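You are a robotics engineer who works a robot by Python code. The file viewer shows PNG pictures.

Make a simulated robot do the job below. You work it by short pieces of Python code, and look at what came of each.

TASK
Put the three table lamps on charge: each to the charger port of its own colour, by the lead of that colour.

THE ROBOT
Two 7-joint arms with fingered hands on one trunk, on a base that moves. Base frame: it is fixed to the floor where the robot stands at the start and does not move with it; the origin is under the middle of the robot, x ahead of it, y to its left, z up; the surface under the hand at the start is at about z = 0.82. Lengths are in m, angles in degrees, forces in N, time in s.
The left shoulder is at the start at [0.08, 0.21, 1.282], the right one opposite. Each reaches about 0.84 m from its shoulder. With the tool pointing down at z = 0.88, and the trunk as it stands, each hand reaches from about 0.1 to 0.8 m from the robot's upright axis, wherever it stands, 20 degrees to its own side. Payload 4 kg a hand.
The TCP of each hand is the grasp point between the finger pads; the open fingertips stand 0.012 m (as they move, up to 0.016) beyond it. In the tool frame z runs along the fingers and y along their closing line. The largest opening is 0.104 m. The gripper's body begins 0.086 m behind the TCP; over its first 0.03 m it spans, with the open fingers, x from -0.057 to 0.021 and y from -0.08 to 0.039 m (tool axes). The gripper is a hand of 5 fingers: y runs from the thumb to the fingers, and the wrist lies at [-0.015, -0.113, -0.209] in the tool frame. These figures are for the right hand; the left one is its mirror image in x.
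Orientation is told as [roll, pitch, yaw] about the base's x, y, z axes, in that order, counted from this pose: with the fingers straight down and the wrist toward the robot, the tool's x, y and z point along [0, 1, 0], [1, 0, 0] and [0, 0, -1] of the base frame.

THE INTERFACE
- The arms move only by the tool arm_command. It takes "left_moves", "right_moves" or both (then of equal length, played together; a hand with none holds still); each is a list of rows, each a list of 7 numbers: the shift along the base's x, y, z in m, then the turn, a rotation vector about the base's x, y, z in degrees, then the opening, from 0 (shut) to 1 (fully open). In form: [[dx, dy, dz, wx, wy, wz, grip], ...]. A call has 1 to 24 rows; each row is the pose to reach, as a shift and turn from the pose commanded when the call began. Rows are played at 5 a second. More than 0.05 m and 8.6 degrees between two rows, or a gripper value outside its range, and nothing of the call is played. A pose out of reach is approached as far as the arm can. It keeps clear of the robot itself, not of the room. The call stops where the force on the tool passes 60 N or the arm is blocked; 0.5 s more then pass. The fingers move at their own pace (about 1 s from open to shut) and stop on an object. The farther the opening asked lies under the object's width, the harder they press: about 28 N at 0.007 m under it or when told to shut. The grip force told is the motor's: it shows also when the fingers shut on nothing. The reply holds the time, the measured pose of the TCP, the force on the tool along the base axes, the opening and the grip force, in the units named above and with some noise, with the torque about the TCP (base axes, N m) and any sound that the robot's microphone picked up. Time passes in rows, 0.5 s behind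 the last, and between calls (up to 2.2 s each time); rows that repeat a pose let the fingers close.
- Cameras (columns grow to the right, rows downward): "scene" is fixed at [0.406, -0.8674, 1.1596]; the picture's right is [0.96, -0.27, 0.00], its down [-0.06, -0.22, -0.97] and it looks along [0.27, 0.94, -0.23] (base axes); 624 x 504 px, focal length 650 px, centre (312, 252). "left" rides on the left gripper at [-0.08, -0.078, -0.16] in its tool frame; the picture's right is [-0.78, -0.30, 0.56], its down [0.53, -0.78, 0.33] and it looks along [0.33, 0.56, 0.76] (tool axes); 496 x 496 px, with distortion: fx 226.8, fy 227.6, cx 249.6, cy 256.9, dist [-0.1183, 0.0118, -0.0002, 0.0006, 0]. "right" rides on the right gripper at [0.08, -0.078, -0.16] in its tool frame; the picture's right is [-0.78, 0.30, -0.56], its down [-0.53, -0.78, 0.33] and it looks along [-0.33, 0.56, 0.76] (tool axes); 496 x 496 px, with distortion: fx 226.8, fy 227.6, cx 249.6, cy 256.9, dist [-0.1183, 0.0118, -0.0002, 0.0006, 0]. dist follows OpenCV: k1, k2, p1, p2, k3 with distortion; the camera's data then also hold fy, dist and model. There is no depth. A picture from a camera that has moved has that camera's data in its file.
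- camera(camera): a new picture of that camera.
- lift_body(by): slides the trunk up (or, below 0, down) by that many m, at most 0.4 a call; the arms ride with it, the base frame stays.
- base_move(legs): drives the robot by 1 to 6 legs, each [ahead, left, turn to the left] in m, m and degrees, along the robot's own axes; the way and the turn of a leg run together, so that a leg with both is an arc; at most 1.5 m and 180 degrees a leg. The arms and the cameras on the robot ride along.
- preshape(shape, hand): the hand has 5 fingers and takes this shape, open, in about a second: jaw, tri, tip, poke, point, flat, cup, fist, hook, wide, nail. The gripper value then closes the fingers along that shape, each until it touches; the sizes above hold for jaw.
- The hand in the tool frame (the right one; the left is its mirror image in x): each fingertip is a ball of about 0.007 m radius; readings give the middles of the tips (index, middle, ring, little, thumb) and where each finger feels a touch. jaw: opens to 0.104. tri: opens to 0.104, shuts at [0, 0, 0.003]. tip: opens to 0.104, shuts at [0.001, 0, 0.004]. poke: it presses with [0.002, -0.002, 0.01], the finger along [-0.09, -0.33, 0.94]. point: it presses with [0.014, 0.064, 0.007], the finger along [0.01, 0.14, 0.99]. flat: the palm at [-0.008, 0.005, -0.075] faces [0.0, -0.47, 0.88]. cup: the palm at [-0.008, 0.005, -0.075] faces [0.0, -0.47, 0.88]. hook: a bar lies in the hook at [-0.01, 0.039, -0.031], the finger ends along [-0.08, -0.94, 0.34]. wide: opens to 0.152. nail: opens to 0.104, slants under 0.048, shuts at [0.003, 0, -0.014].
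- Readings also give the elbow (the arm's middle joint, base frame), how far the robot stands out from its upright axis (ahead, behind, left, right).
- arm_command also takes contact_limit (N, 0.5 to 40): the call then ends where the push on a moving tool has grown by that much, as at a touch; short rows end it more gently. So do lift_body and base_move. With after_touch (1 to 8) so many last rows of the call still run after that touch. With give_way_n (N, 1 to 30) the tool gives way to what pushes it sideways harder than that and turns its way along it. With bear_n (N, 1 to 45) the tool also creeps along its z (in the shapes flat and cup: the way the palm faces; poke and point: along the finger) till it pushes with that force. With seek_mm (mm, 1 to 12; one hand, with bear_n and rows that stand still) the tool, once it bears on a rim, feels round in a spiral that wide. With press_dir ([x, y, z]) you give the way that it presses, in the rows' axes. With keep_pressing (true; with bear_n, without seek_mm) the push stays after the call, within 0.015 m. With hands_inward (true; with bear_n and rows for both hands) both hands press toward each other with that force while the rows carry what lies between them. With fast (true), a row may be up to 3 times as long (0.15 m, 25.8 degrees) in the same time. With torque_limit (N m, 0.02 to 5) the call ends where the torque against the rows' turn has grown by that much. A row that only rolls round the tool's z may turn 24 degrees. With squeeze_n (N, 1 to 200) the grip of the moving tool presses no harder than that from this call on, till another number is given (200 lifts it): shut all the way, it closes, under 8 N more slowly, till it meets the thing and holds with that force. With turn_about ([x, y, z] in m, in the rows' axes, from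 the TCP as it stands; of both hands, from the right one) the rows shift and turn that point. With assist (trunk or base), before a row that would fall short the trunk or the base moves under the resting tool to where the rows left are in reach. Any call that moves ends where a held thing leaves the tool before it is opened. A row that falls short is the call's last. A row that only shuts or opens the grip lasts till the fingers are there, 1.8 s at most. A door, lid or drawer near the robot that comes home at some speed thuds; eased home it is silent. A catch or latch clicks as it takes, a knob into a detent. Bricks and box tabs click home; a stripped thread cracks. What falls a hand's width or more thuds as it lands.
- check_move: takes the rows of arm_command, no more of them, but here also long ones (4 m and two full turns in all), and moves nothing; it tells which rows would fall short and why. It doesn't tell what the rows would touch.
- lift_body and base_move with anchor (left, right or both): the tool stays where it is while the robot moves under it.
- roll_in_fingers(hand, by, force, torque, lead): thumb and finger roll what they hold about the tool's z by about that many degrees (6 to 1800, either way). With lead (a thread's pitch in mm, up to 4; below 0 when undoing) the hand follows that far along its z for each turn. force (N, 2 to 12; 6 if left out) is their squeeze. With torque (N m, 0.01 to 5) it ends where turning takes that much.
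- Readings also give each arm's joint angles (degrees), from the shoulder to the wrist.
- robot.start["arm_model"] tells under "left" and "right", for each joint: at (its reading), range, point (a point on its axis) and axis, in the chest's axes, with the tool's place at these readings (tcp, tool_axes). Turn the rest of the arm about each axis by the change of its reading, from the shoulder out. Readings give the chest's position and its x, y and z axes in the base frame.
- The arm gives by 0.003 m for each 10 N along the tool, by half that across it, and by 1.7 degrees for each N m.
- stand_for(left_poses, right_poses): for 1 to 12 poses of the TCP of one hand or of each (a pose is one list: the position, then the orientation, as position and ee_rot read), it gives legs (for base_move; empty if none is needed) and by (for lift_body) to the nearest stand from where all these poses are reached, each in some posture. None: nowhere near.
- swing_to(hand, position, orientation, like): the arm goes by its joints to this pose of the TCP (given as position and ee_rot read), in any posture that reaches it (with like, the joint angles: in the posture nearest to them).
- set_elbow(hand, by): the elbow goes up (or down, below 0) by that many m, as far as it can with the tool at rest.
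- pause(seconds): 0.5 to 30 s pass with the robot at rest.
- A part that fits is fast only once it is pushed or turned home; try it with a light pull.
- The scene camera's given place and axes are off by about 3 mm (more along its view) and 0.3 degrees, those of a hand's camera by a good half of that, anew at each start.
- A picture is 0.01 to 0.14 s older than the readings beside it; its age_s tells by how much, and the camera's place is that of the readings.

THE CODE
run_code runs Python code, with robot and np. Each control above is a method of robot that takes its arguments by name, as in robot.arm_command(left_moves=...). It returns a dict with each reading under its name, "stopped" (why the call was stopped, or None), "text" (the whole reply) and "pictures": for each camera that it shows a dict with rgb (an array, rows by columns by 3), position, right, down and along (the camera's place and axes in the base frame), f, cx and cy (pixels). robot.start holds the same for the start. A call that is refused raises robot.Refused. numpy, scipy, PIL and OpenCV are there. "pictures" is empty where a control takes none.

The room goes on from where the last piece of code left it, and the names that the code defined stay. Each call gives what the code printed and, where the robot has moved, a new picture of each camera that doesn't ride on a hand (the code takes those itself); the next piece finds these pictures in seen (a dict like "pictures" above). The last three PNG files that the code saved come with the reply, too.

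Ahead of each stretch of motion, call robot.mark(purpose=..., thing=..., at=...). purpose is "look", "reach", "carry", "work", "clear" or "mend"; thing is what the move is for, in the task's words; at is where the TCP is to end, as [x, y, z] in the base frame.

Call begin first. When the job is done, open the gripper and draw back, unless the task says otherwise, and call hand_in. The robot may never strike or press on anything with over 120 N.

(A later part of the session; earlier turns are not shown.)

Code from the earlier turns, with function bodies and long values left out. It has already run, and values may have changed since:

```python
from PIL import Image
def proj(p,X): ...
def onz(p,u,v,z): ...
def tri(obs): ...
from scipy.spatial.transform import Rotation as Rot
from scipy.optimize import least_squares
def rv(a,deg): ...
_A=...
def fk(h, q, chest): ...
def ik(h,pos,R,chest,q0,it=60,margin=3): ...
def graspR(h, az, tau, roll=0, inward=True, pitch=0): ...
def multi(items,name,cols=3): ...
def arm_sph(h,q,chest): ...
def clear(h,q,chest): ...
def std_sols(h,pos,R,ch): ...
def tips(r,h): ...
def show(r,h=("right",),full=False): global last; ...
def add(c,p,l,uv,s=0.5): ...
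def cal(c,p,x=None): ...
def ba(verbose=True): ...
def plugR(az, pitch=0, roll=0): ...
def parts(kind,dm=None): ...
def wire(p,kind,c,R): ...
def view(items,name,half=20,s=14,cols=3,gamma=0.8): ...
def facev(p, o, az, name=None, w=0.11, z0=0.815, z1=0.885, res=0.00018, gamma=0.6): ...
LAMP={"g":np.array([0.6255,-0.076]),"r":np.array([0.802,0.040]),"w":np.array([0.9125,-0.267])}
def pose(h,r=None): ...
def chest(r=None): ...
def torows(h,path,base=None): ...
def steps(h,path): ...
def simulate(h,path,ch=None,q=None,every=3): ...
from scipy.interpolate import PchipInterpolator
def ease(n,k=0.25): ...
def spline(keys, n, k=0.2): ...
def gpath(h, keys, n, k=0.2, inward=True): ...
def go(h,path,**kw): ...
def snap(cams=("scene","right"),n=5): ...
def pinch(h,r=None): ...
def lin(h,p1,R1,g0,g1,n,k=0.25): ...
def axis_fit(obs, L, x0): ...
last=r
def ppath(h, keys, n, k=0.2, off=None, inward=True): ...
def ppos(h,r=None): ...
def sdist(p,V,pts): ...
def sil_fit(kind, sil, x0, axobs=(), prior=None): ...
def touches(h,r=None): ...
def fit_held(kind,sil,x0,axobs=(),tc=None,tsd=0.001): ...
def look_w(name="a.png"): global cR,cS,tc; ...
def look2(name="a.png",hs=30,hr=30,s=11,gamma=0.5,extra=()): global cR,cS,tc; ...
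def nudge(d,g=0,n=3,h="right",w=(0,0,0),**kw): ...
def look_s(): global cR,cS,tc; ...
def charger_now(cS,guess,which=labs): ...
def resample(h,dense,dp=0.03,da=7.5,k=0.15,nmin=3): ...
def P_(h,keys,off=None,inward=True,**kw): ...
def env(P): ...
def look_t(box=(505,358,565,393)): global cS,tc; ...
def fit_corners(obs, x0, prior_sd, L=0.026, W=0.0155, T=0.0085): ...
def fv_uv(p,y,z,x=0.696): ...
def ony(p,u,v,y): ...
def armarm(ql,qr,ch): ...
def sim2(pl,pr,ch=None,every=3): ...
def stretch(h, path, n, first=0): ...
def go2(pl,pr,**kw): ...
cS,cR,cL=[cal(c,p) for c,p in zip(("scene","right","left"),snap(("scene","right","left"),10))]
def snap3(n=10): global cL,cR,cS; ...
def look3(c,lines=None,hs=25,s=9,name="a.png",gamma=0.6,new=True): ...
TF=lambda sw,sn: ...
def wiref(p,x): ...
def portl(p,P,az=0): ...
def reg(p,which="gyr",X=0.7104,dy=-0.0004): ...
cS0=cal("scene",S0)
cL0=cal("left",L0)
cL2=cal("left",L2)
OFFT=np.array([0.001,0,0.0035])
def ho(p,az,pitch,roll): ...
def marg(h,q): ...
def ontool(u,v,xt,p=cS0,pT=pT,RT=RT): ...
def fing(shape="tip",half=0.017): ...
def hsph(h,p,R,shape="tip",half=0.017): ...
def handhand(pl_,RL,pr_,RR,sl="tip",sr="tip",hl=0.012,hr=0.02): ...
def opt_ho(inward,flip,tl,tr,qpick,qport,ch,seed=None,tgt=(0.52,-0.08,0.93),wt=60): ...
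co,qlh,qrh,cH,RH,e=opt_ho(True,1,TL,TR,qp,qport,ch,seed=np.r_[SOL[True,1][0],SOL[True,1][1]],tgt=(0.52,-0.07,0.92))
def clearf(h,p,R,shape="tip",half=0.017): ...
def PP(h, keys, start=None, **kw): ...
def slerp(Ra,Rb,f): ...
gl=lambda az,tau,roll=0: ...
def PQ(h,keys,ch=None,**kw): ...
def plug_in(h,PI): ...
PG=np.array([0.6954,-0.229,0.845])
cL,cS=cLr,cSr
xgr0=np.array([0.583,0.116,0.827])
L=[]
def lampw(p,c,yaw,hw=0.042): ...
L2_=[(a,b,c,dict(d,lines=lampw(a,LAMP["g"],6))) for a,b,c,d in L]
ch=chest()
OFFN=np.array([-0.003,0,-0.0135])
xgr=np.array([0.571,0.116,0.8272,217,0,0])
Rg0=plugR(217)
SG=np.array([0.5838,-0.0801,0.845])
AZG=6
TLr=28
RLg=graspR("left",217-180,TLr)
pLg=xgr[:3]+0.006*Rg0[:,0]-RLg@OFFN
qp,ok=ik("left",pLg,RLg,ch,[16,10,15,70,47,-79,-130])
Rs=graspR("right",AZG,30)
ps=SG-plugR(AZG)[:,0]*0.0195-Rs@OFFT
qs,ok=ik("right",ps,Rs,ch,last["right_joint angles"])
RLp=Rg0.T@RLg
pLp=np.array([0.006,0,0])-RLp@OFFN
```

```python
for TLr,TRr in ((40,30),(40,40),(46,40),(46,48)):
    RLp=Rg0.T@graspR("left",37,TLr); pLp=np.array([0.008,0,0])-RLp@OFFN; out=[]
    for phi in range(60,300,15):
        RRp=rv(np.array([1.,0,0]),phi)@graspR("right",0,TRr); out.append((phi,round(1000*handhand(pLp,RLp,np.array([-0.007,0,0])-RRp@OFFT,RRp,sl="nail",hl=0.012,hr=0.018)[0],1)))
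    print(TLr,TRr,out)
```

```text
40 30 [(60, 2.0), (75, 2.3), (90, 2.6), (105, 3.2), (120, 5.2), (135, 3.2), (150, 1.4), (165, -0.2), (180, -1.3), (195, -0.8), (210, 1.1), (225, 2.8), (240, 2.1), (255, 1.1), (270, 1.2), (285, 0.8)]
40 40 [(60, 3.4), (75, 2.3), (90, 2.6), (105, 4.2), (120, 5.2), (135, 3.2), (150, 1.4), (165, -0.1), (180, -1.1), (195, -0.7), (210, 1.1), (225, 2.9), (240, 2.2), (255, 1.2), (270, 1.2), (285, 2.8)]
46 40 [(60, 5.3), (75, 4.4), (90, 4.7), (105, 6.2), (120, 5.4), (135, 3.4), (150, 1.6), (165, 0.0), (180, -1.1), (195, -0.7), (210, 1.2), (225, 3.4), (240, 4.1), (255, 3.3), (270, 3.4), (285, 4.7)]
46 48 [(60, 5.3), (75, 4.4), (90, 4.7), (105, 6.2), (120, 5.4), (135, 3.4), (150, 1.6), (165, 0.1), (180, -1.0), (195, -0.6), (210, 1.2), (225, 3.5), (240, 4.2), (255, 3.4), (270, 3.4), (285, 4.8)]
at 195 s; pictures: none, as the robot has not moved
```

```python
def opt_ho2(RLp,pLp,RRp,pRp,qpick,qend,ch,seed=None,tgt=(0.52,-0.05,0.92),wt=60,cl=0.04):
    def plug(ql):
        p,R,_,_=fk("left",ql,ch); Rp=R@RLp.T; return p-Rp@pLp,Rp
    def clear_(h,q):
        C,r,nm=arm_sph(h,q,ch); return min(float((d-r).min()) for d in env(C).values())
    def res(v):
        ql,qr=v[:7],v[7:]; c,Rp=plug(ql); p,R,_,_=fk("right",qr,ch)
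        e=np.r_[(c+Rp@pRp-p)*3000,Rot.from_matrix(Rp@RRp@R.T).as_rotvec()*600]; pen=[]
        for h,q in (("left",ql),("right",qr)):
            r=_A[h]["rng"]; pen+=list(0.5*np.maximum(0,18-np.minimum(q-r[:,0],r[:,1]-q))); pen.append(400*max(0,cl-clear_(h,q)))
        pen+=[0.3*max(0,qr[5]+25),0.3*max(0,ql[5]+25),300*max(0,0.87-c[2])]
        W=np.array([1,1,1,1,.8,.8,.6])*0.05
        return np.r_[e,pen,(ql-qpick)*W,(qr-qend)*W,(c-tgt)*wt*np.array([1,0.4,1])]
    s=least_squares(res,np.r_[qpick,qend] if seed is None else seed,x_scale=10,max_nfev=60); ql,qr=s.x[:7],s.x[7:]; c,Rp=plug(ql)
    print(round(s.cost),ql.round(),qr.round(),c.round(3),Rot.from_matrix(Rp).as_euler("ZYX",degrees=True).round(),round(np.abs(s.fun[:6]).max(),2),clear("left",ql,ch),clear("right",qr,ch),armarm(ql,qr,ch))
    return ql,qr,c,Rp
TLr,TRr=42,36
RLg=graspR("left",37,TLr); pLg=xgr[:3]+0.0075*Rg0[:,0]-RLg@OFFN
qp,ok=ik("left",pLg,RLg,ch,qp); print(ok,qp.round(),clear("left",qp,ch))
Rs=graspR("right",AZG,TRr); ps=SG-plugR(AZG)[:,0]*0.0205-Rs@OFFT
qs,ok=ik("right",ps,Rs,ch,[5,0,-20,85,10,-35,-50]); print(ok,qs.round(),clear("right",qs,ch))
RLp=Rg0.T@RLg; pLp=np.array([0.0075,0,0])-RLp@OFFN; HO={}
for phi in (118,235,280,65):
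    RRp=rv(np.array([1.,0,0]),phi)@graspR("right",0,TRr); pRp=np.array([-0.0075,0,0])-RRp@OFFT
    print(phi,handhand(pLp,RLp,pRp,RRp,sl="nail",hl=0.012,hr=0.018)); HO[phi]=opt_ho2(RLp,pLp,RRp,pRp,qp,qs,ch,seed=np.r_[qlh,qrh])
```

```text
True [  16.    3.   17.   73.   55.  -59. -142.] (0.021, 'table', 'hand')
True [-12.   6. -43.  78. -14. -35. -26.] (0.045, 'base_g', 'hand')
118 (0.0056, 'thumb0', 'index0')
25 [ 15.  -2.  15.  43. 117. -97. -66.] [  6.  -4. -30.  70.  91. -52.  94.] [ 0.516 -0.071  0.926] [141. -34. 148.] 0.01 (0.05, 'base_g', 'hand') (0.043, 'table', 'hand') (0.057, 'hand', 'hand')
235 (0.0029, 'mid1', 'thumb0')
14 [   9.   -7.   13.   84.   79.  -97. -154.] [  5.   5. -23.  78.  59. -73.  74.] [ 0.519 -0.11   0.927] [174.  11.  24.] 0.01 (0.06, 'lamp_g', 'hand') (0.04, 'base_g', 'hand') (0.068, 'hand', 'hand')
280 (0.0028, 'mid2', 'thumb0')
15 [   1.  -18.   10.  106.   58.  -75. -154.] [ -1.  10. -25.  81.  49. -75.  94.] [ 0.522 -0.091  0.926] [174.  10.  -9.] 0.01 (0.065, 'lamp_g', 'hand') (0.04, 'base_g', 'hand') (0.033, 'hand', 'hand')
65 (0.0036, 'mid2', 'index0')
38 [ -24.  -32.   -5.  102.  -56.  -29. -154.] [ -6.  15. -23.  70.  62. -80. 154.] [ 0.526 -0.072  0.909] [ 129.  -28. -110.] 0.02 (0.079, 'table', 'hand') (0.04, 'lamp_g', 'hand') (0.023, 'hand', 'hand')
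at 195 s; pictures: none, as the robot has not moved
```

```python
qlh,qrh,cH,RH=HO[118]
pLh,RLh,_,_=fk("left",qlh,ch); pRh,RRh,_,_=fk("right",qrh,ch); pRw=pRh-0.04*RRh[:,2]; print(pLh,pRh,pRw,RRh[:,2])
def PJ(h,qa,qb,Pkeys,Ps,g=(0,0),fs=([0,0.1,0.94,1],[0,0.02,0.99,1]),bend=None,ch=None,**kw):
    ch=ch or chest(); ss=np.linspace(0,1,301)[1:]; Pk=PchipInterpolator(Ps,Pkeys)(ss); F=PchipInterpolator(*fs)(ss); bend=np.zeros(7) if bend is None else np.array(bend)
    path=resample(h,[(p,fk(h,qa+(qb-qa)*f+bend*np.sin(np.pi*f),ch)[1],g[0]+(g[1]-g[0])*s) for s,p,f in zip(ss,Pk,F)],**kw); print(h,len(path),steps(h,path)); return path
p0,R0_=pose("right"); qa,_=ik("right",p0,R0_,ch,last["right_joint angles"]); qw,_=ik("right",pRw,RRh,ch,qrh)
pr=PJ("right",qa,qw,[p0,p0+[-0.016,-0.002,0.04],[0.61,-0.215,0.915],[0.56,-0.17,0.915],pRw],[0,0.12,0.4,0.72,1],g=(0.19,0.3),bend=[0,0,0,0,0,-5,0],dp=0.04,da=8,k=0.05)
pr=[(p0+[0.001,0,0],R0_,0.185)]+pr
pL,RL=pose("left"); pLa=pLg+[-0.006,-0.004,0.04]
keys=[(0,pL,RL,0),(0.7,np.array([0.752,-0.237,0.925]),gl(104,0,9),0),(1.6,np.array([0.72,-0.235,1.015]),gl(103,0,0),0),(2.9,np.array([0.605,-0.205,1.095]),gl(100,0,-14),0),(4.4,np.array([0.52,-0.06,1.07]),gl(82,12,-14),0),(5.9,np.array([0.53,0.07,0.95]),gl(52,33,-4),0),(7,pLa,RLg,0)]
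pl=PP("left",keys,dp=0.045,da=8,k=0.15)
n=max(len(pl),len(pr)); pl=stretch("left",pl,min(n,len(pl))); pl+=[pl[-1]]*(n-len(pl)); pr+=[pr[-1]]*(n-len(pr))
sim2(pl,pr,every=4)
print(n,min(clearf("right",p,R) for p,R,g in pr[3:]),min(clearf("left",p,R) for p,R,g in pl[2:]),min(handhand(a[0],a[1],b[0],b[1],hl=0.008) for a,b in zip(pl,pr)))
```

```text
[ 0.5187 -0.0785  0.9292] [ 0.5194 -0.078   0.9205] [ 0.5134 -0.1147  0.9057] [0.1499 0.9164 0.3712]
right 33 [0.0254 8.6573]
left rows 25 max step [0.0396 5.987 ]
0 True True [-22.  44. -32.  49.   3. -68.  46.] [  8.  -4. -20.  86.  30. -37. -89.] [(0.055, 'lamp_g', 'fore'), (0.031, 'charger', 'hand'), (0.043, 'hand', 'hand')]
4 True True [-17.  38. -35.  80.  -5. -86.  46.] [ 10.  -5. -20.  98.  30. -53. -67.] [(0.101, 'lamp_g', 'hand'), (0.075, 'lamp_g', 'hand'), (0.049, 'hand', 'hand')]
8 True True [ -8.  19. -45. 120. -22. -95.  38.] [ 13.  -1. -19.  96.  39. -63. -43.] [(0.083, 'lamp_g', 'hand'), (0.073, 'lamp_g', 'hand'), (0.077, 'hand', 'hand')]
12 True True [ 15. -15. -28. 140.  -4. -74. -16.] [ 15.   1. -17.  90.  48. -69. -21.] [(0.077, 'lamp_g', 'hand'), (0.05, 'charger', 'hand'), (0.161, 'hand', 'hand')]
16 True True [ 22. -14.  -4. 127.  28. -70. -66.] [ 16.   2. -15.  83.  56. -72.   0.] [(0.063, 'lamp_g', 'hand'), (0.037, 'charger', 'hand'), (0.239, 'hand', 'hand')]
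20 True True [  24.   -8.    7.  103.   45.  -67. -110.] [ 16.   1. -15.  77.  63. -74.  22.] [(0.09, 'lamp_g', 'hand'), (0.041, 'table', 'hand'), (0.26, 'hand', 'hand')]
24 True True [  24.    0.    8.   82.   53.  -63. -135.] [ 16.  -1. -15.  74.  70. -73.  44.] [(0.061, 'table', 'hand'), (0.029, 'table', 'hand'), (0.26, 'hand', 'hand')]
28 True True [  24.    0.    8.   82.   53.  -63. -135.] [ 15.  -5. -17.  72.  77. -71.  68.] [(0.061, 'table', 'hand'), (0.031, 'table', 'hand'), (0.241, 'hand', 'hand')]
32 True True [  24.    0.    8.   82.   53.  -63. -135.] [ 12.  -9. -24.  71.  86. -63.  89.] [(0.061, 'table', 'hand'), (0.032, 'table', 'hand'), (0.208, 'hand', 'hand')]
33 True True [  24.    0.    8.   82.   53.  -63. -135.] [ 11.  -9. -26.  71.  87. -60.  90.] [(0.061, 'table', 'hand'), (0.028, 'table', 'hand'), (0.2, 'hand', 'hand')]
worst [(0.055, 'lamp_g', 'fore', 0), (0.028, 'table', 'hand', 33), (0.043, 'hand', 'hand', 0)]
34 (0.022, 'table', 'mid0') (0.027, 'table', 'index0') (0.0269, 'thumb0', 'lit0')
at 195 s; pictures: none, as the robot has not moved
```

```python
p0,R0_=pose("right")
pr=PJ("right",qa,qw,[p0+[0,-0.0015,0],p0+[-0.016,-0.004,0.04],[0.61,-0.215,0.915],[0.56,-0.17,0.915],pRw],[0,0.12,0.4,0.72,1],g=(0.185,0.3),bend=[0,0,0,0,0,-5,0],dp=0.04,da=7.7,k=0.05)
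pr=[(p0+[0.001,-0.0015,0],R0_,0.18)]+pr; pr_rest=pr[24:]
pl=stretch("left",PP("left",keys,dp=0.045,da=8,k=0.15),24)
robot.mark(purpose="reach",thing="green lead's round plug",at=pLg.tolist())
r=go2(pl,pr[:24])
r=robot.preshape(shape="nail",hand="left"); show(r,("left",))
snap3()
view([(p,xgr[:3],wire(p,"round",xgr[:3],plugR(xgr[3]))) for p in (cL,cR)]+[(p,xgr[:3],None) for p in (cL,cR)],"a.png",half=28,s=10,cols=2)
Image.fromarray(cL["rgb"]).resize((992,992),Image.BICUBIC).save("l.png")
```

```text
right 34 [0.026  8.3561]
left rows 25 max step [0.0396 5.987 ]
t 200.0 stopped: None
  left pos [0.5632, 0.1132, 0.8493] rot [42.4, 0.4, -52.2] F [0.6, -0.3, -0.9] T [-0.01, -0.01, -0.01] w 0.0001 gf 7.2
   q [13.3, -1.7, 19.2, 82.3, 54.1, -61.1, -136.8] elbow [0.2009, -0.1103, 1.047] tips [-0.0012, 0.0044, 0.0037] [0.0003, -0.0052, 0.0032]
  right pos [0.5745, -0.1832, 0.9159] rot [92.9, 49.1, 34.0] F [0.0, 0.3, -0.5] T [-0.01, -0.03, 0.02] w 0.0242 gf 0.0
   q [14.5, -0.4, -13.4, 75.5, 67.4, -73.8, 34.4] elbow [0.3298, -0.4982, 1.0431] tips [0.0, 0.0202, 0.0039] [-0.0003, -0.0212, 0.003]
  > left joints allow a turn about the tool's z of: [100.0, -140.0]
  > right joints allow a turn about the tool's z of: [110.0, -90.0]
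t 200.9 stopped: None
  left pos [0.5632, 0.113, 0.8492] rot [42.4, 0.4, -52.2] F [0.6, -0.3, 0.2] T [0.0, -0.01, -0.01] w 0.0952 gf 0.0
   q [13.3, -1.8, 19.2, 82.3, 54.0, -61.1, -136.8] elbow [0.2009, -0.1103, 1.047] tips [0.0004, 0.0544, 0.0036] [0.0, -0.057, 0.0017]
at 201 s; pictures: scene, a.png, l.png
```

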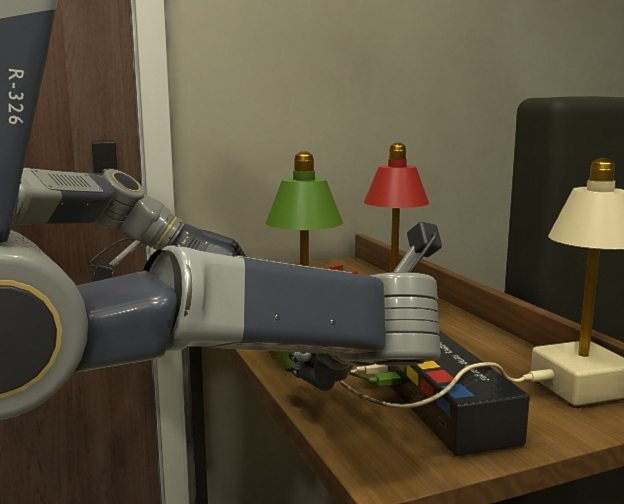

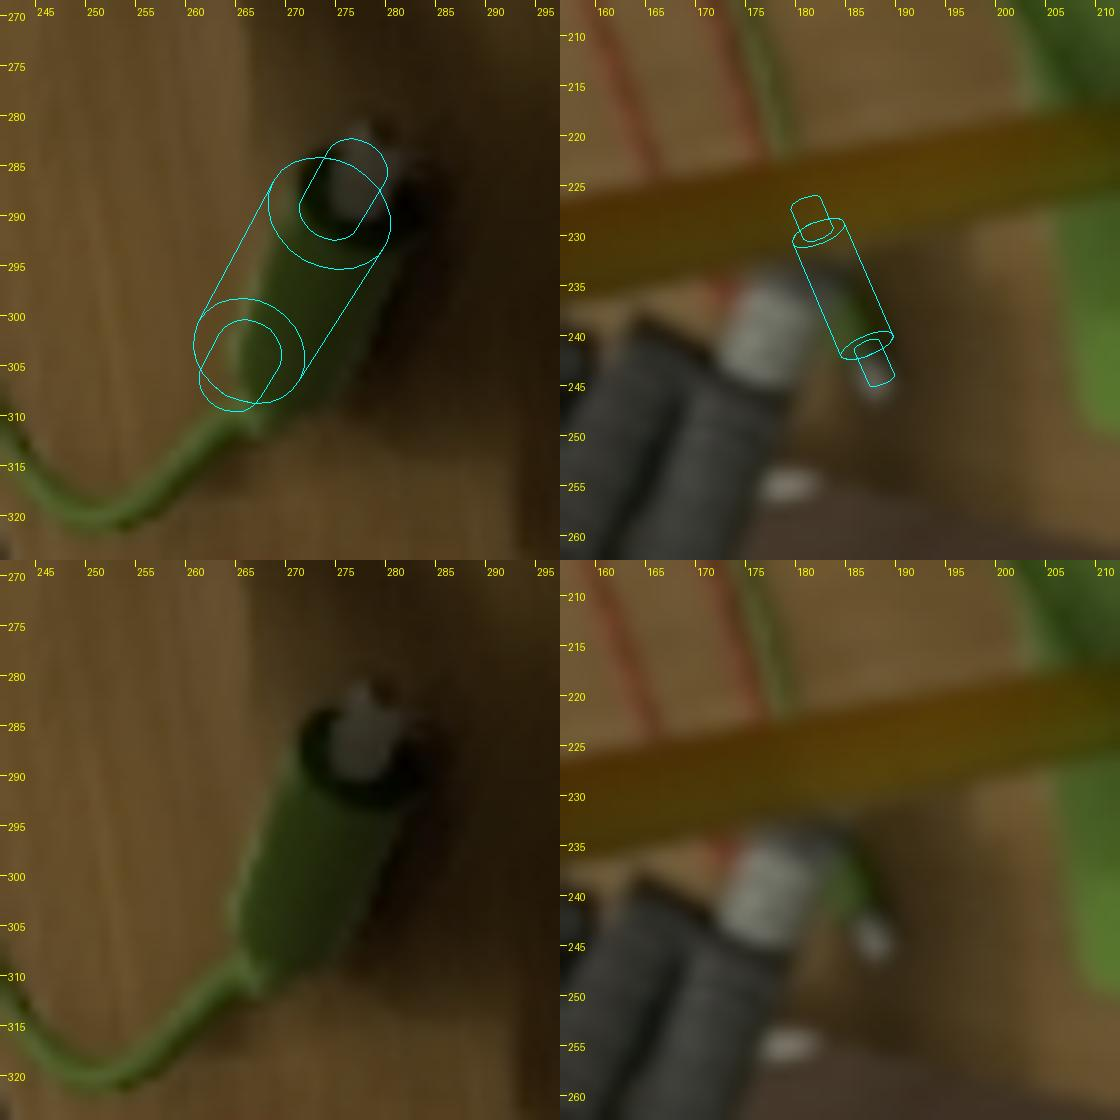

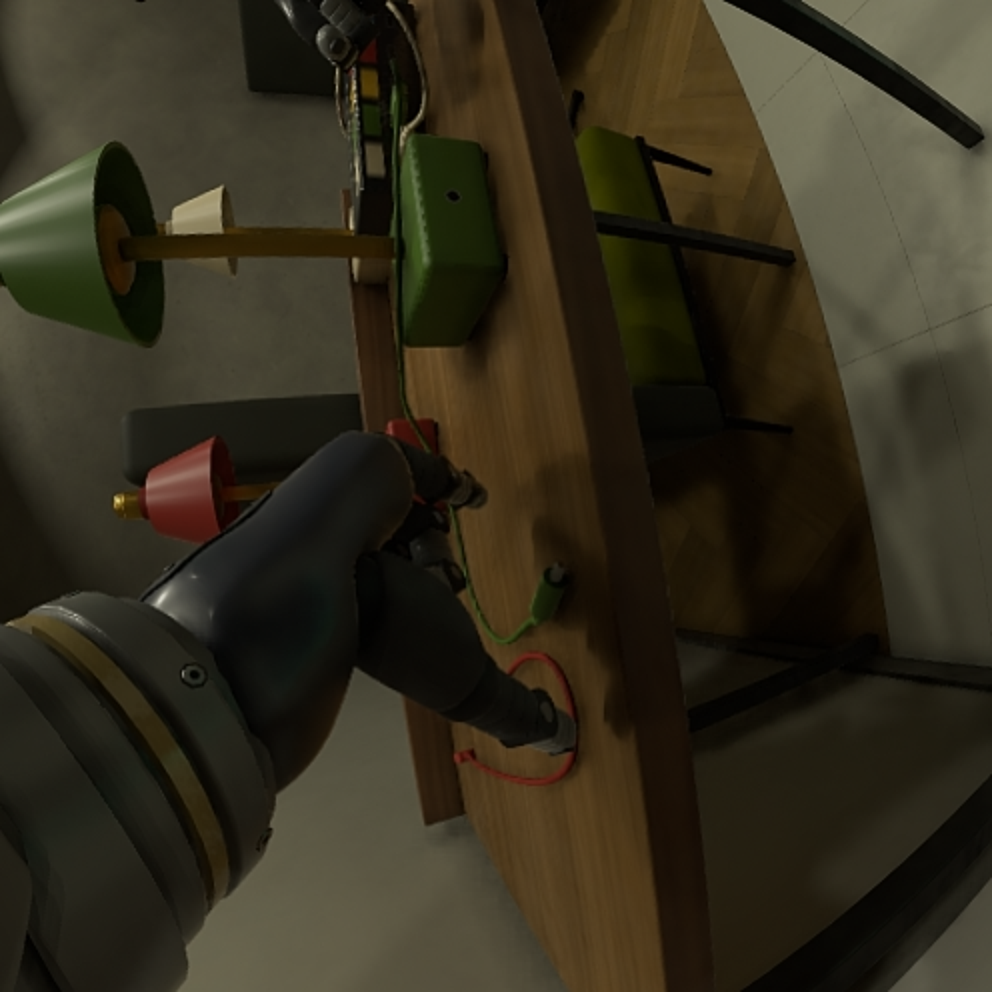

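```python
def fit_axis(obs,x0,sd):
    x0=np.array(x0,float)
    def res(x):
        a=plugR(x[3],x[4])[:,0]; return np.r_[np.concatenate([proj(p,x[:3]+a*s)[0]-[u,v] for p,s,u,v in obs]),0.5*(x-x0)/np.array(sd)]
    s=least_squares(res,x0,x_scale=[.001]*3+[2]*2); cov=np.linalg.inv(s.jac.T@s.jac)*0.25
    print("fit",s.x.round(4),"res",s.fun.round(1),"sd",np.sqrt(np.diag(cov)).round(4),"tip",(s.x[:3]+plugR(*s.x[3:])[:,0]*0.0215).round(4)); return np.r_[s.x,0]
xgr=fit_axis([(cL,0.0135,277,288),(cL,-0.0135,270,304.8),(cL,0.02,278.7,284.5),(cR,0.0195,187.8,244.7),(cR,0.0135,186.3,242)],[0.571,0.116,0.8272,220,0],[.01,.01,.0005,20,2])
view([(p,xgr[:3],wire(p,"round",xgr[:3],plugR(*xgr[3:]))) for p in (cL,cR)],"a.png",half=28,s=10,cols=2)
```

```text
fit [  0.567    0.1158   0.8265 222.1968   1.1938] res [-0.6  0.8 -0.5  0.1 -0.5 -0.1  1.2  0.4  1.6  0.7 -0.2 -0.  -0.7  0.1
  0.3] sd [0.0006 0.0003 0.0003 1.1521 0.9562] tip [0.551  0.1013 0.827 ]
at 201 s; pictures: a.png
```

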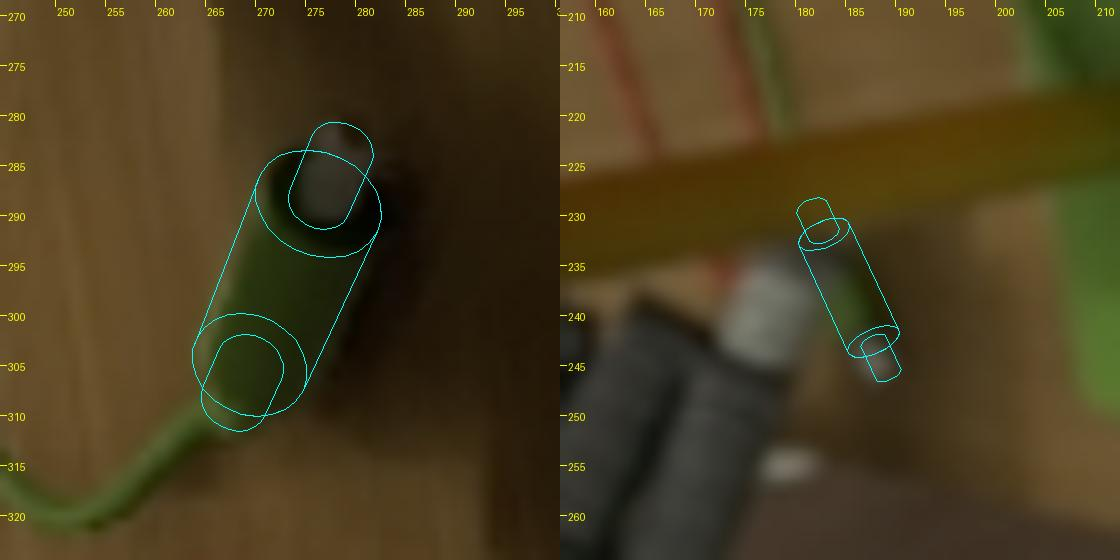

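```python
Rg0=plugR(xgr[3]); RLg=graspR("left",xgr[3]-180,TLr,-1.5)
pin=xgr[:3]+0.007*Rg0[:,0]; pin[2]=0.836; tgtL=pin-RLg@np.array([-0.002,-0.0005,-0.0138])
p0,R0_=pose("left"); n=len(pr_rest); print(n)
ss=ease(n,0.2); gs=np.interp(np.arange(n),[0,4,n-1],[0.75,0.24,0.22])
pl=[(p0+(tgtL-p0)*s,slerp(R0_,RLg,min(1,s*2)),g) for s,g in zip(ss,gs)]
r=go2(pl,pr_rest)
snap3(); print(((tips(last,"left")[[0,4]]-xgr[:3])@Rg0*1000).round(1),tips(last,"left")[[0,4]])
view([(p,xgr[:3],wire(p,"round",xgr[:3],plugR(*xgr[3:]))+[proj(p,tips(last,"left")[[0,4]])]) for p in (cL,cR)],"a.png",half=30,s=11,cols=2,gamma=0.5)
```

```text
11
t 204.1 stopped: None
  left pos [0.5715, 0.1171, 0.826] rot [41.9, -1.2, -47.9] F [-0.1, -1.1, -1.1] T [0.0, 0.01, -0.02] w 0.0235 gf 0.0
   q [12.8, -0.8, 18.5, 76.8, 56.4, -54.7, -137.0] elbow [0.2028, -0.1101, 1.0436] tips [-0.0023, 0.0175, -0.0136] [-0.0021, -0.0204, -0.0155]
  right pos [0.5133, -0.1165, 0.9067] rot [-131.2, 56.0, 134.9] F [-0.7, -0.2, 0.7] T [0.0, -0.02, 0.02] w 0.0279 gf 0.2
   q [9.8, -9.7, -24.1, 71.3, 87.2, -60.8, 90.4] elbow [0.2822, -0.5072, 1.0509] tips [0.0001, 0.0216, 0.0035] [-0.0001, -0.0226, 0.003]
  > left joints allow a turn about the tool's z of: [220.0, -70.0]
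  > right joints allow a turn about the tool's z of: [70.0, -60.0]
[[  6.6  19.3   8.4]
 [  7.6 -18.6   9.2]] [[0.5751 0.097  0.835 ]
 [0.5488 0.1244 0.8357]]
at 204 s; pictures: scene, a.png
```

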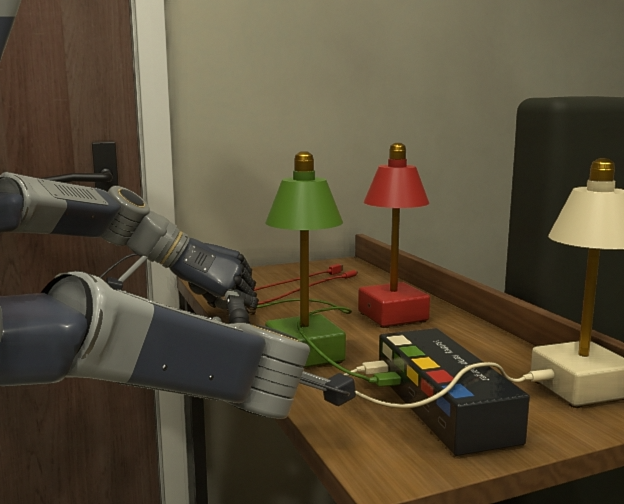

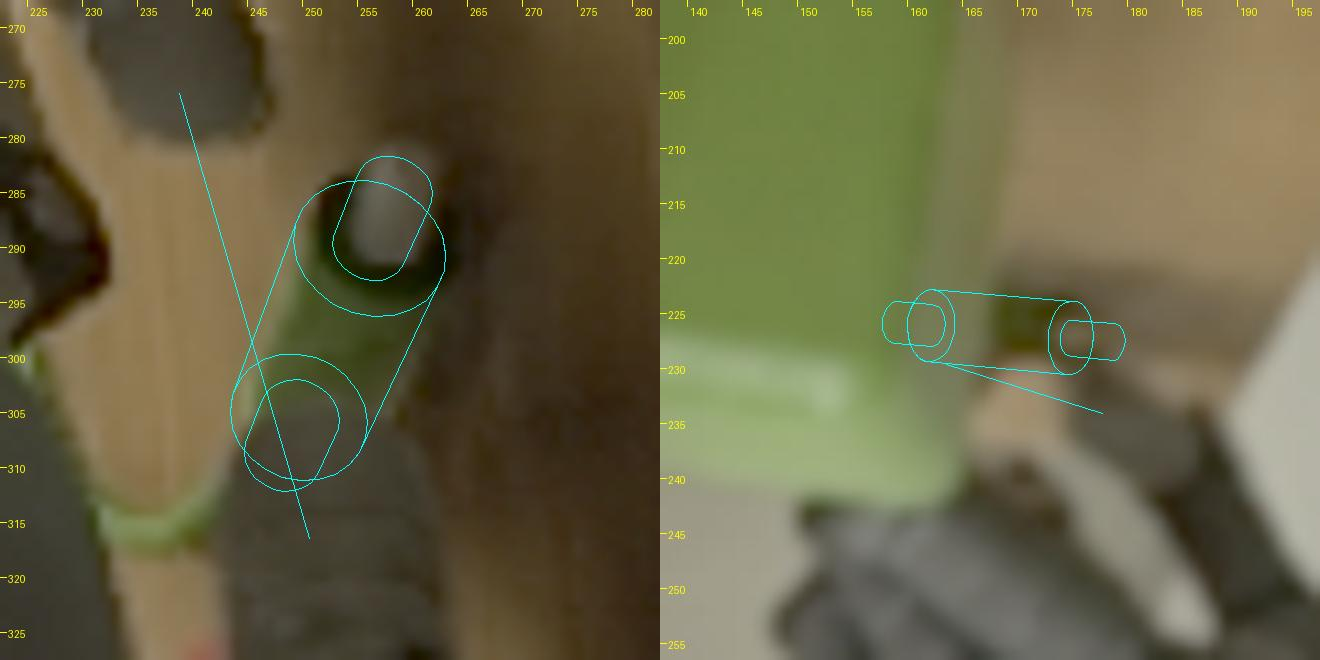

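```python
r=robot.arm_command(left_moves=[[0,0,-0.004,0,0,0,0.22],[0,0,-0.007,0,0,0,0.22],[0,0,-0.010,0,0,0,0.22]],contact_limit=2.5); show(r,("left",)); print(tips(last,"left")[[0,4]])
r=robot.arm_command(left_moves=[[0,0,0,0,0,0,0.22],[0,0,0,0,0,0,0.22],[0,0,0,0,0,0,0.0],[0,0,0,0,0,0,0.0]],squeeze_n=6,bear_n=3.5,press_dir=[0,0,-1]); show(r,("left",))
snap3(); print(((tips(last,"left")[[0,4]]-xgr[:3])@Rg0*1000).round(1),tips(last,"left")[[0,4]])
view([(p,xgr[:3],wire(p,"round",xgr[:3],plugR(*xgr[3:]))+[proj(p,tips(last,"left")[[0,4]])]) for p in (cL,cR)],"a.png",half=30,s=11,cols=2,gamma=0.5)
```

```text
t 205.4 stopped: stopped in row 3 (left hand): the force on the tool changed by as much as was asked; the commanded pose now lies on the row's line, as far along as the tool got
  left pos [0.5707, 0.1182, 0.8201] rot [41.8, -1.3, -47.9] F [-0.3, -0.2, 0.6] T [-0.03, 0.03, -0.03] w 0.0235 gf 0.1
   q [13.0, -0.5, 18.6, 75.1, 57.1, -54.2, -138.5] elbow [0.2065, -0.1089, 1.0434] tips [-0.0023, 0.0175, -0.0136] [-0.0021, -0.0204, -0.0155]
  > left_touch: [-, -, -, -, [-0.0075, -0.0147, -0.0075]]
  > left joints allow a turn about the tool's z of: [220.0, -70.0]
  > stopped in row 3 (left hand): the force on the tool changed by as much as was asked; the commanded pose now lies on the row's line, as far along as the tool got
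[[0.5743 0.0981 0.8291]
 [0.548  0.1255 0.8298]]
t 206.9 stopped: None
  left pos [0.5716, 0.1175, 0.8199] rot [41.9, -1.3, -48.0] F [0.3, -1.0, 2.8] T [-0.03, -0.02, 0.04] w 0.0086 gf 6.0
   q [13.0, -0.5, 18.6, 75.1, 57.2, -54.2, -138.6] elbow [0.2065, -0.1089, 1.0434] tips [-0.0033, 0.0099, -0.0139] [-0.0017, -0.0131, -0.015]
  > left_touch: [[-0.0059, 0.0047, -0.0095], -, -, -, [-0.0036, -0.0073, -0.013]]
  > left joints allow a turn about the tool's z of: [220.0, -70.0]
[[  7.2  11.5   1.7]
 [  6.6 -11.5   3.1]] [[0.5694 0.1024 0.8283]
 [0.5543 0.1199 0.8296]]
at 207 s; pictures: scene, a.png
```

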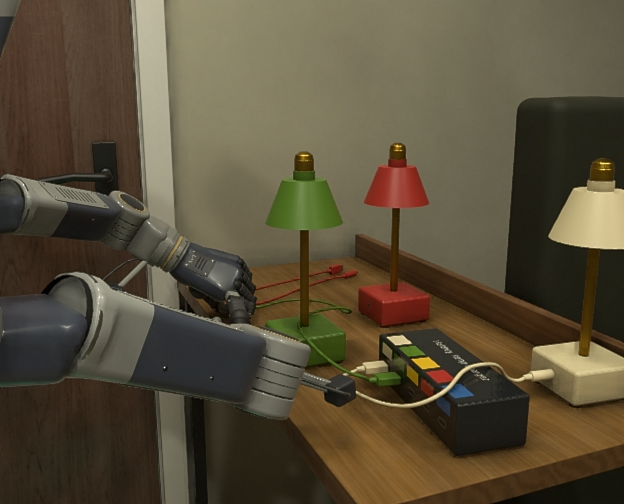

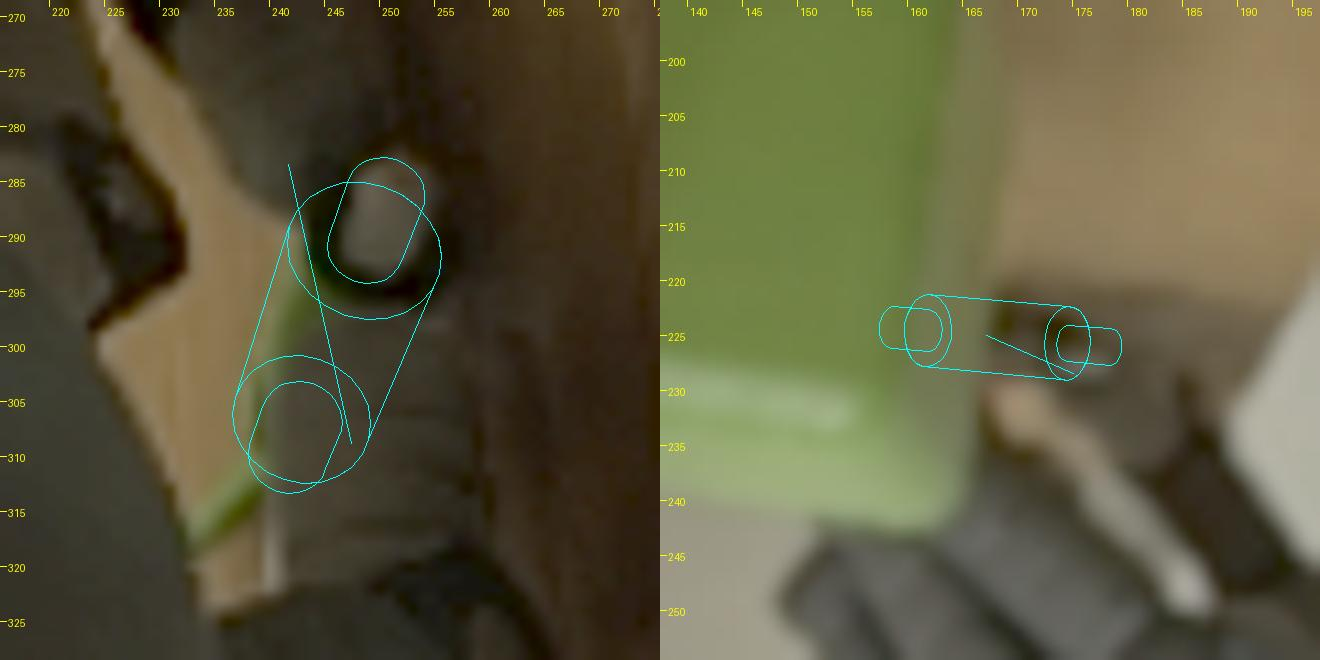

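```python
robot.mark(purpose="carry",thing="green lead's round plug, to the right hand",at=pLh.tolist())
p0,R0_=pose("left"); PLUG_L=(R0_.T@(xgr[:3]+[0,0,0.0005]-p0),R0_.T@Rg0)
r=nudge((-2,-3,26),g=0,n=4,h="left")
snap3(); xh=plug_in("left",PLUG_L)
view([(p,xh[:3],wire(p,"round",xh[:3],plugR(*xh[3:]))) for p in (cL,cR)]+[(p,xh[:3],None) for p in (cL,cR)],"a.png",half=30,s=10,cols=2,gamma=0.5)
```

```text
t 208.1 stopped: None
  left pos [0.5674, 0.1134, 0.8434] rot [41.8, -1.3, -47.9] F [0.6, 0.2, -0.1] T [-0.01, 0.01, -0.01] w 0.0068 gf 2.9
   q [12.6, -2.2, 18.2, 81.5, 54.9, -56.3, -133.4] elbow [0.1954, -0.1095, 1.0446] tips [-0.003, 0.0097, -0.0133] [-0.0025, -0.0126, -0.0155]
  > left_touch: [[-0.0034, 0.0042, -0.0124], -, -, -, [-0.0017, -0.0063, -0.0118]]
  > left joints allow a turn about the tool's z of: [110.0, -80.0]
at 208 s; pictures: scene, a.png
```

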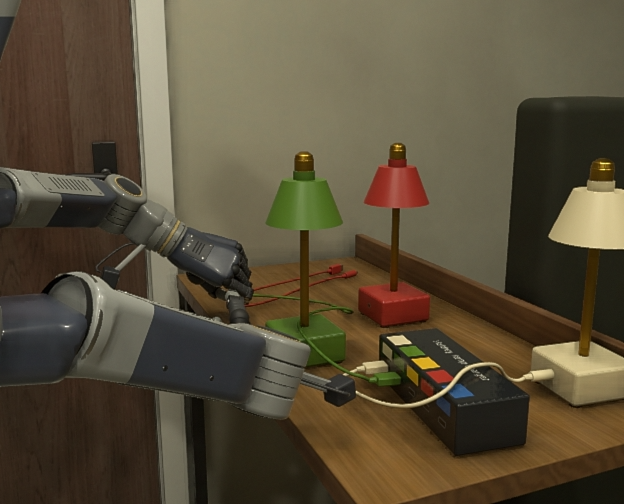

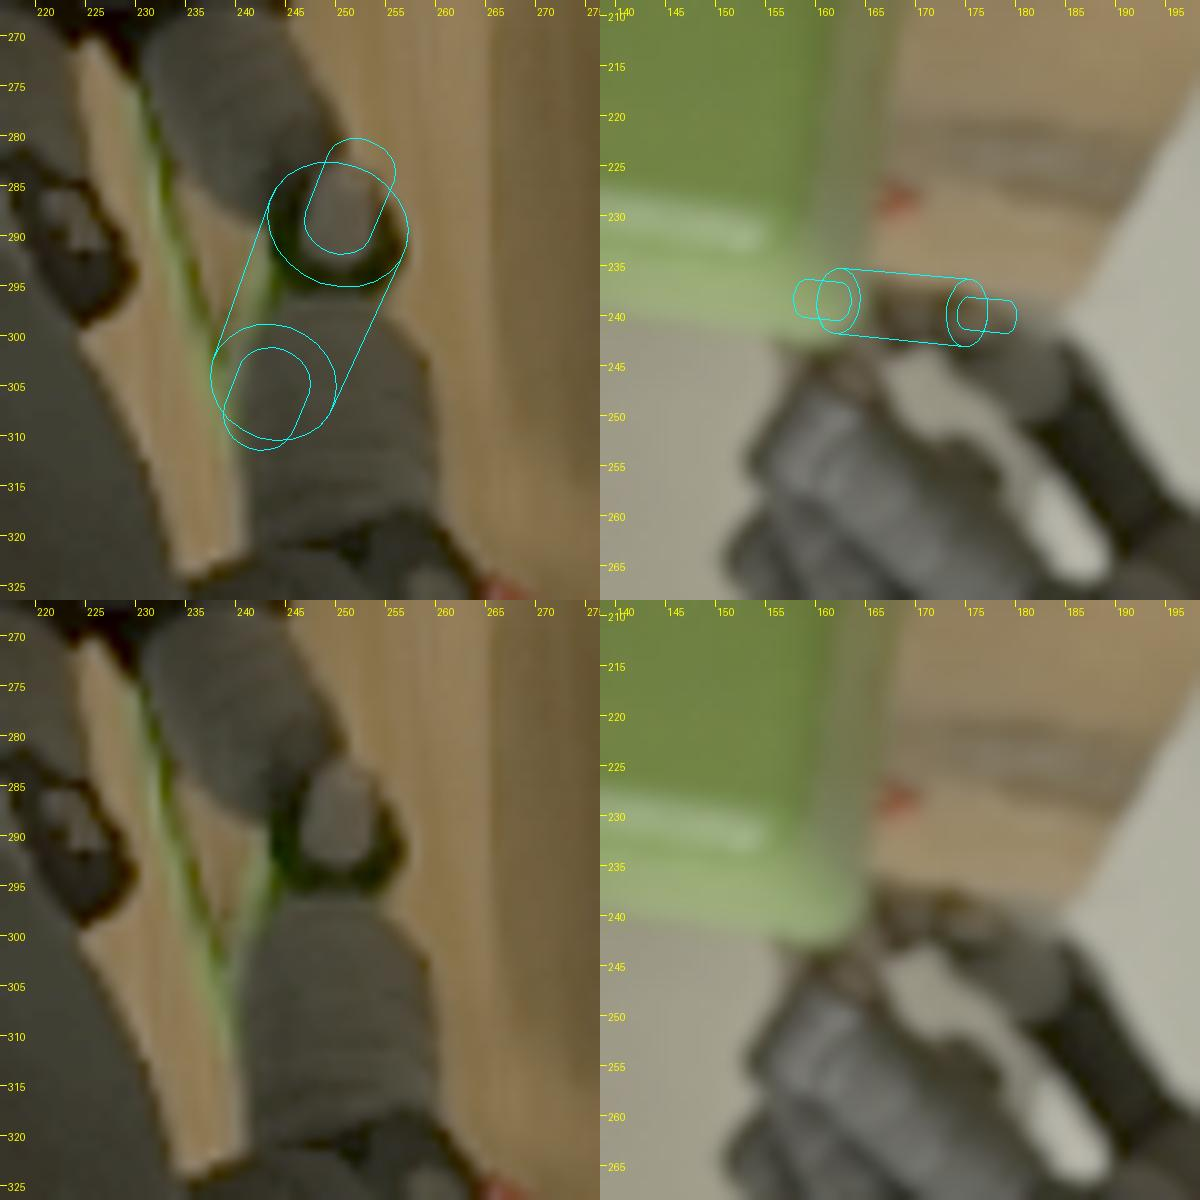

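```python
p0,R0_=pose("left"); qa,_=ik("left",p0,R0_,ch,last["left_joint angles"])
pl=PJ("left",qa,qlh,[p0,[0.553,0.085,0.885],[0.525,0.01,0.925],pLh],[0,0.25,0.62,1],fs=([0,0.1,0.85,1],[0,0.05,0.97,1]),dp=0.022,da=6.5,k=0.2)
sim2(pl,None,every=4); pR,RR=pose("right")
print(min(clearf("left",p,R,"nail",0.012) for p,R,g in pl),[handhand(a[0],a[1],pR,RR,sl="nail",hl=0.012,hr=0.022) for a in pl[-6:]])
for p,R,g in pl[::4]+pl[-1:]: print(p.round(3),"z",R[:,2].round(2),"plug a",(R@PLUG_L[1])[:,0].round(2))
```

```text
left 30 [0.0134 6.503 ]
0 True True [  13.   -2.   18.   81.   55.  -57. -132.] [ 10. -10. -24.  71.  87. -61.  90.] [(0.05, 'table', 'hand'), (0.03, 'table', 'hand'), (0.191, 'hand', 'hand')]
4 True True [  14.   -1.   20.   84.   57.  -67. -122.] [ 10. -10. -24.  71.  87. -61.  90.] [(0.082, 'table', 'hand'), (0.03, 'table', 'hand'), (0.195, 'hand', 'hand')]
8 True True [  18.    3.   24.   80.   63.  -81. -108.] [ 10. -10. -24.  71.  87. -61.  90.] [(0.104, 'table', 'hand'), (0.03, 'table', 'hand'), (0.211, 'hand', 'hand')]
12 True True [ 21.   7.  27.  72.  70. -92. -94.] [ 10. -10. -24.  71.  87. -61.  90.] [(0.097, 'handle', 'wrist'), (0.03, 'table', 'hand'), (0.205, 'upper', 'hand')]
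16 True True [ 22.   8.  29.  63.  78. -98. -82.] [ 10. -10. -24.  71.  87. -61.  90.] [(0.1, 'handle', 'wrist'), (0.03, 'table', 'hand'), (0.202, 'upper', 'hand')]
20 True True [  22.    8.   30.   51.   88. -102.  -71.] [ 10. -10. -24.  71.  87. -61.  90.] [(0.081, 'table', 'hand'), (0.03, 'table', 'hand'), (0.191, 'hand', 'hand')]
24 True True [  16.    5.   29.   41.  102. -102.  -64.] [ 10. -10. -24.  71.  87. -61.  90.] [(0.057, 'table', 'hand'), (0.03, 'table', 'hand'), (0.146, 'hand', 'hand')]
28 True True [  7.  -1.  23.  43. 116. -97. -65.] [ 10. -10. -24.  71.  87. -61.  90.] [(0.051, 'base_g', 'hand'), (0.03, 'table', 'hand'), (0.1, 'hand', 'hand')]
29 True True [  6.  -2.  23.  43. 118. -97. -66.] [ 10. -10. -24.  71.  87. -61.  90.] [(0.05, 'base_g', 'hand'), (0.03, 'table', 'hand'), (0.096, 'hand', 'hand')]
worst [(0.05, 'base_g', 'hand', 29), (0.03, 'table', 'hand', 0), (0.096, 'hand', 'hand', 29)]
(0.026, 'table', 'thumb1') [(0.0635, 'thumb1', 'index0'), (0.0511, 'thumb1', 'index0'), (0.0407, 'thumb1', 'index0'), (0.0322, 'thumb1', 'index0'), (0.0268, 'thumb1', 'index0'), (0.024, 'thumb1', 'index0')]
[0.567 0.112 0.847] z [ 0.51  0.42 -0.75] plug a [-0.74 -0.67  0.01]
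[0.559 0.098 0.87 ] z [ 0.5   0.27 -0.82] plug a [-0.72 -0.68  0.15]
[0.55  0.079 0.89 ] z [ 0.49 -0.05 -0.87] plug a [-0.69 -0.59  0.41]
[0.54  0.058 0.906] z [ 0.48 -0.39 -0.79] plug a [-0.66 -0.39  0.64]
[0.531 0.035 0.918] z [ 0.48 -0.66 -0.58] plug a [-0.64 -0.12  0.76]
[0.525 0.008 0.925] z [ 0.47 -0.84 -0.27] plug a [-0.64  0.19  0.75]
[ 0.521 -0.031  0.928] z [ 0.47 -0.88  0.06] plug a [-0.64  0.46  0.62]
[ 0.519 -0.074  0.929] z [ 0.46 -0.87  0.15] plug a [-0.64  0.52  0.56]
[ 0.519 -0.079  0.929] z [ 0.46 -0.87  0.15] plug a [-0.64  0.52  0.56]
at 208 s; pictures: none, as the robot has not moved
```

```python
pl=PJ("left",qa,qlh,[p0,[0.553,0.085,0.885],[0.525,0.01,0.925],pLh],[0,0.25,0.62,1],fs=([0,0.1,0.85,1],[0,0.05,0.97,1]),dp=0.028,da=8.1,k=0.2)
r=go("left",pl[:24]); show(r,("right",))
snap3(); xh=plug_in("left",PLUG_L); print(xh)
view([(p,xh[:3],wire(p,"round",xh[:3],plugR(*xh[3:]))) for p in (cL,cR)]+[(p,xh[:3],None) for p in (cL,cR)],"a.png",half=30,s=10,cols=2,gamma=0.5)
Image.fromarray(np.concatenate([cL["rgb"],cR["rgb"]],1)).resize((1488,744),Image.BICUBIC).save("l.png")
```

```text
left 24 [0.0165 8.0878]
t 213.4 stopped: None
  left pos [0.5198, -0.0775, 0.9291] rot [-99.5, -25.6, 31.8] F [0.0, -0.5, -0.3] T [0.0, 0.01, 0.01] w 0.0069 gf 2.8
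   q [7.5, -2.1, 21.7, 44.4, 117.3, -96.5, -65.2] elbow [0.1963, -0.113, 1.0458] tips [-0.0024, 0.009, -0.014] [-0.0023, -0.0136, -0.0147]
  > left_touch: [[-0.0019, 0.004, -0.0111], -, -, -, [-0.0033, -0.0079, -0.0132]]
  > left joints allow a turn about the tool's z of: [20.0, -130.0]
t 213.4 stopped: None
  right pos [0.5123, -0.1175, 0.9065] rot [-131.2, 56.0, 134.9] F [0.2, -0.4, 0.0] T [0.01, 0.02, -0.01] w 0.0279 gf 0.1
   q [9.9, -9.7, -24.0, 71.2, 87.2, -60.9, 90.4] elbow [0.2835, -0.5096, 1.0503] tips [0.0001, 0.0216, 0.0035] [-0.0001, -0.0226, 0.003]
  > left_touch: [[-0.0019, 0.004, -0.0111], -, -, -, [-0.0033, -0.0079, -0.0132]]
  > left joints allow a turn about the tool's z of: [20.0, -130.0]
[  0.5153  -0.0708   0.9259 140.6305  34.3447 147.302 ]
at 213 s; pictures: scene, a.png, l.png
```

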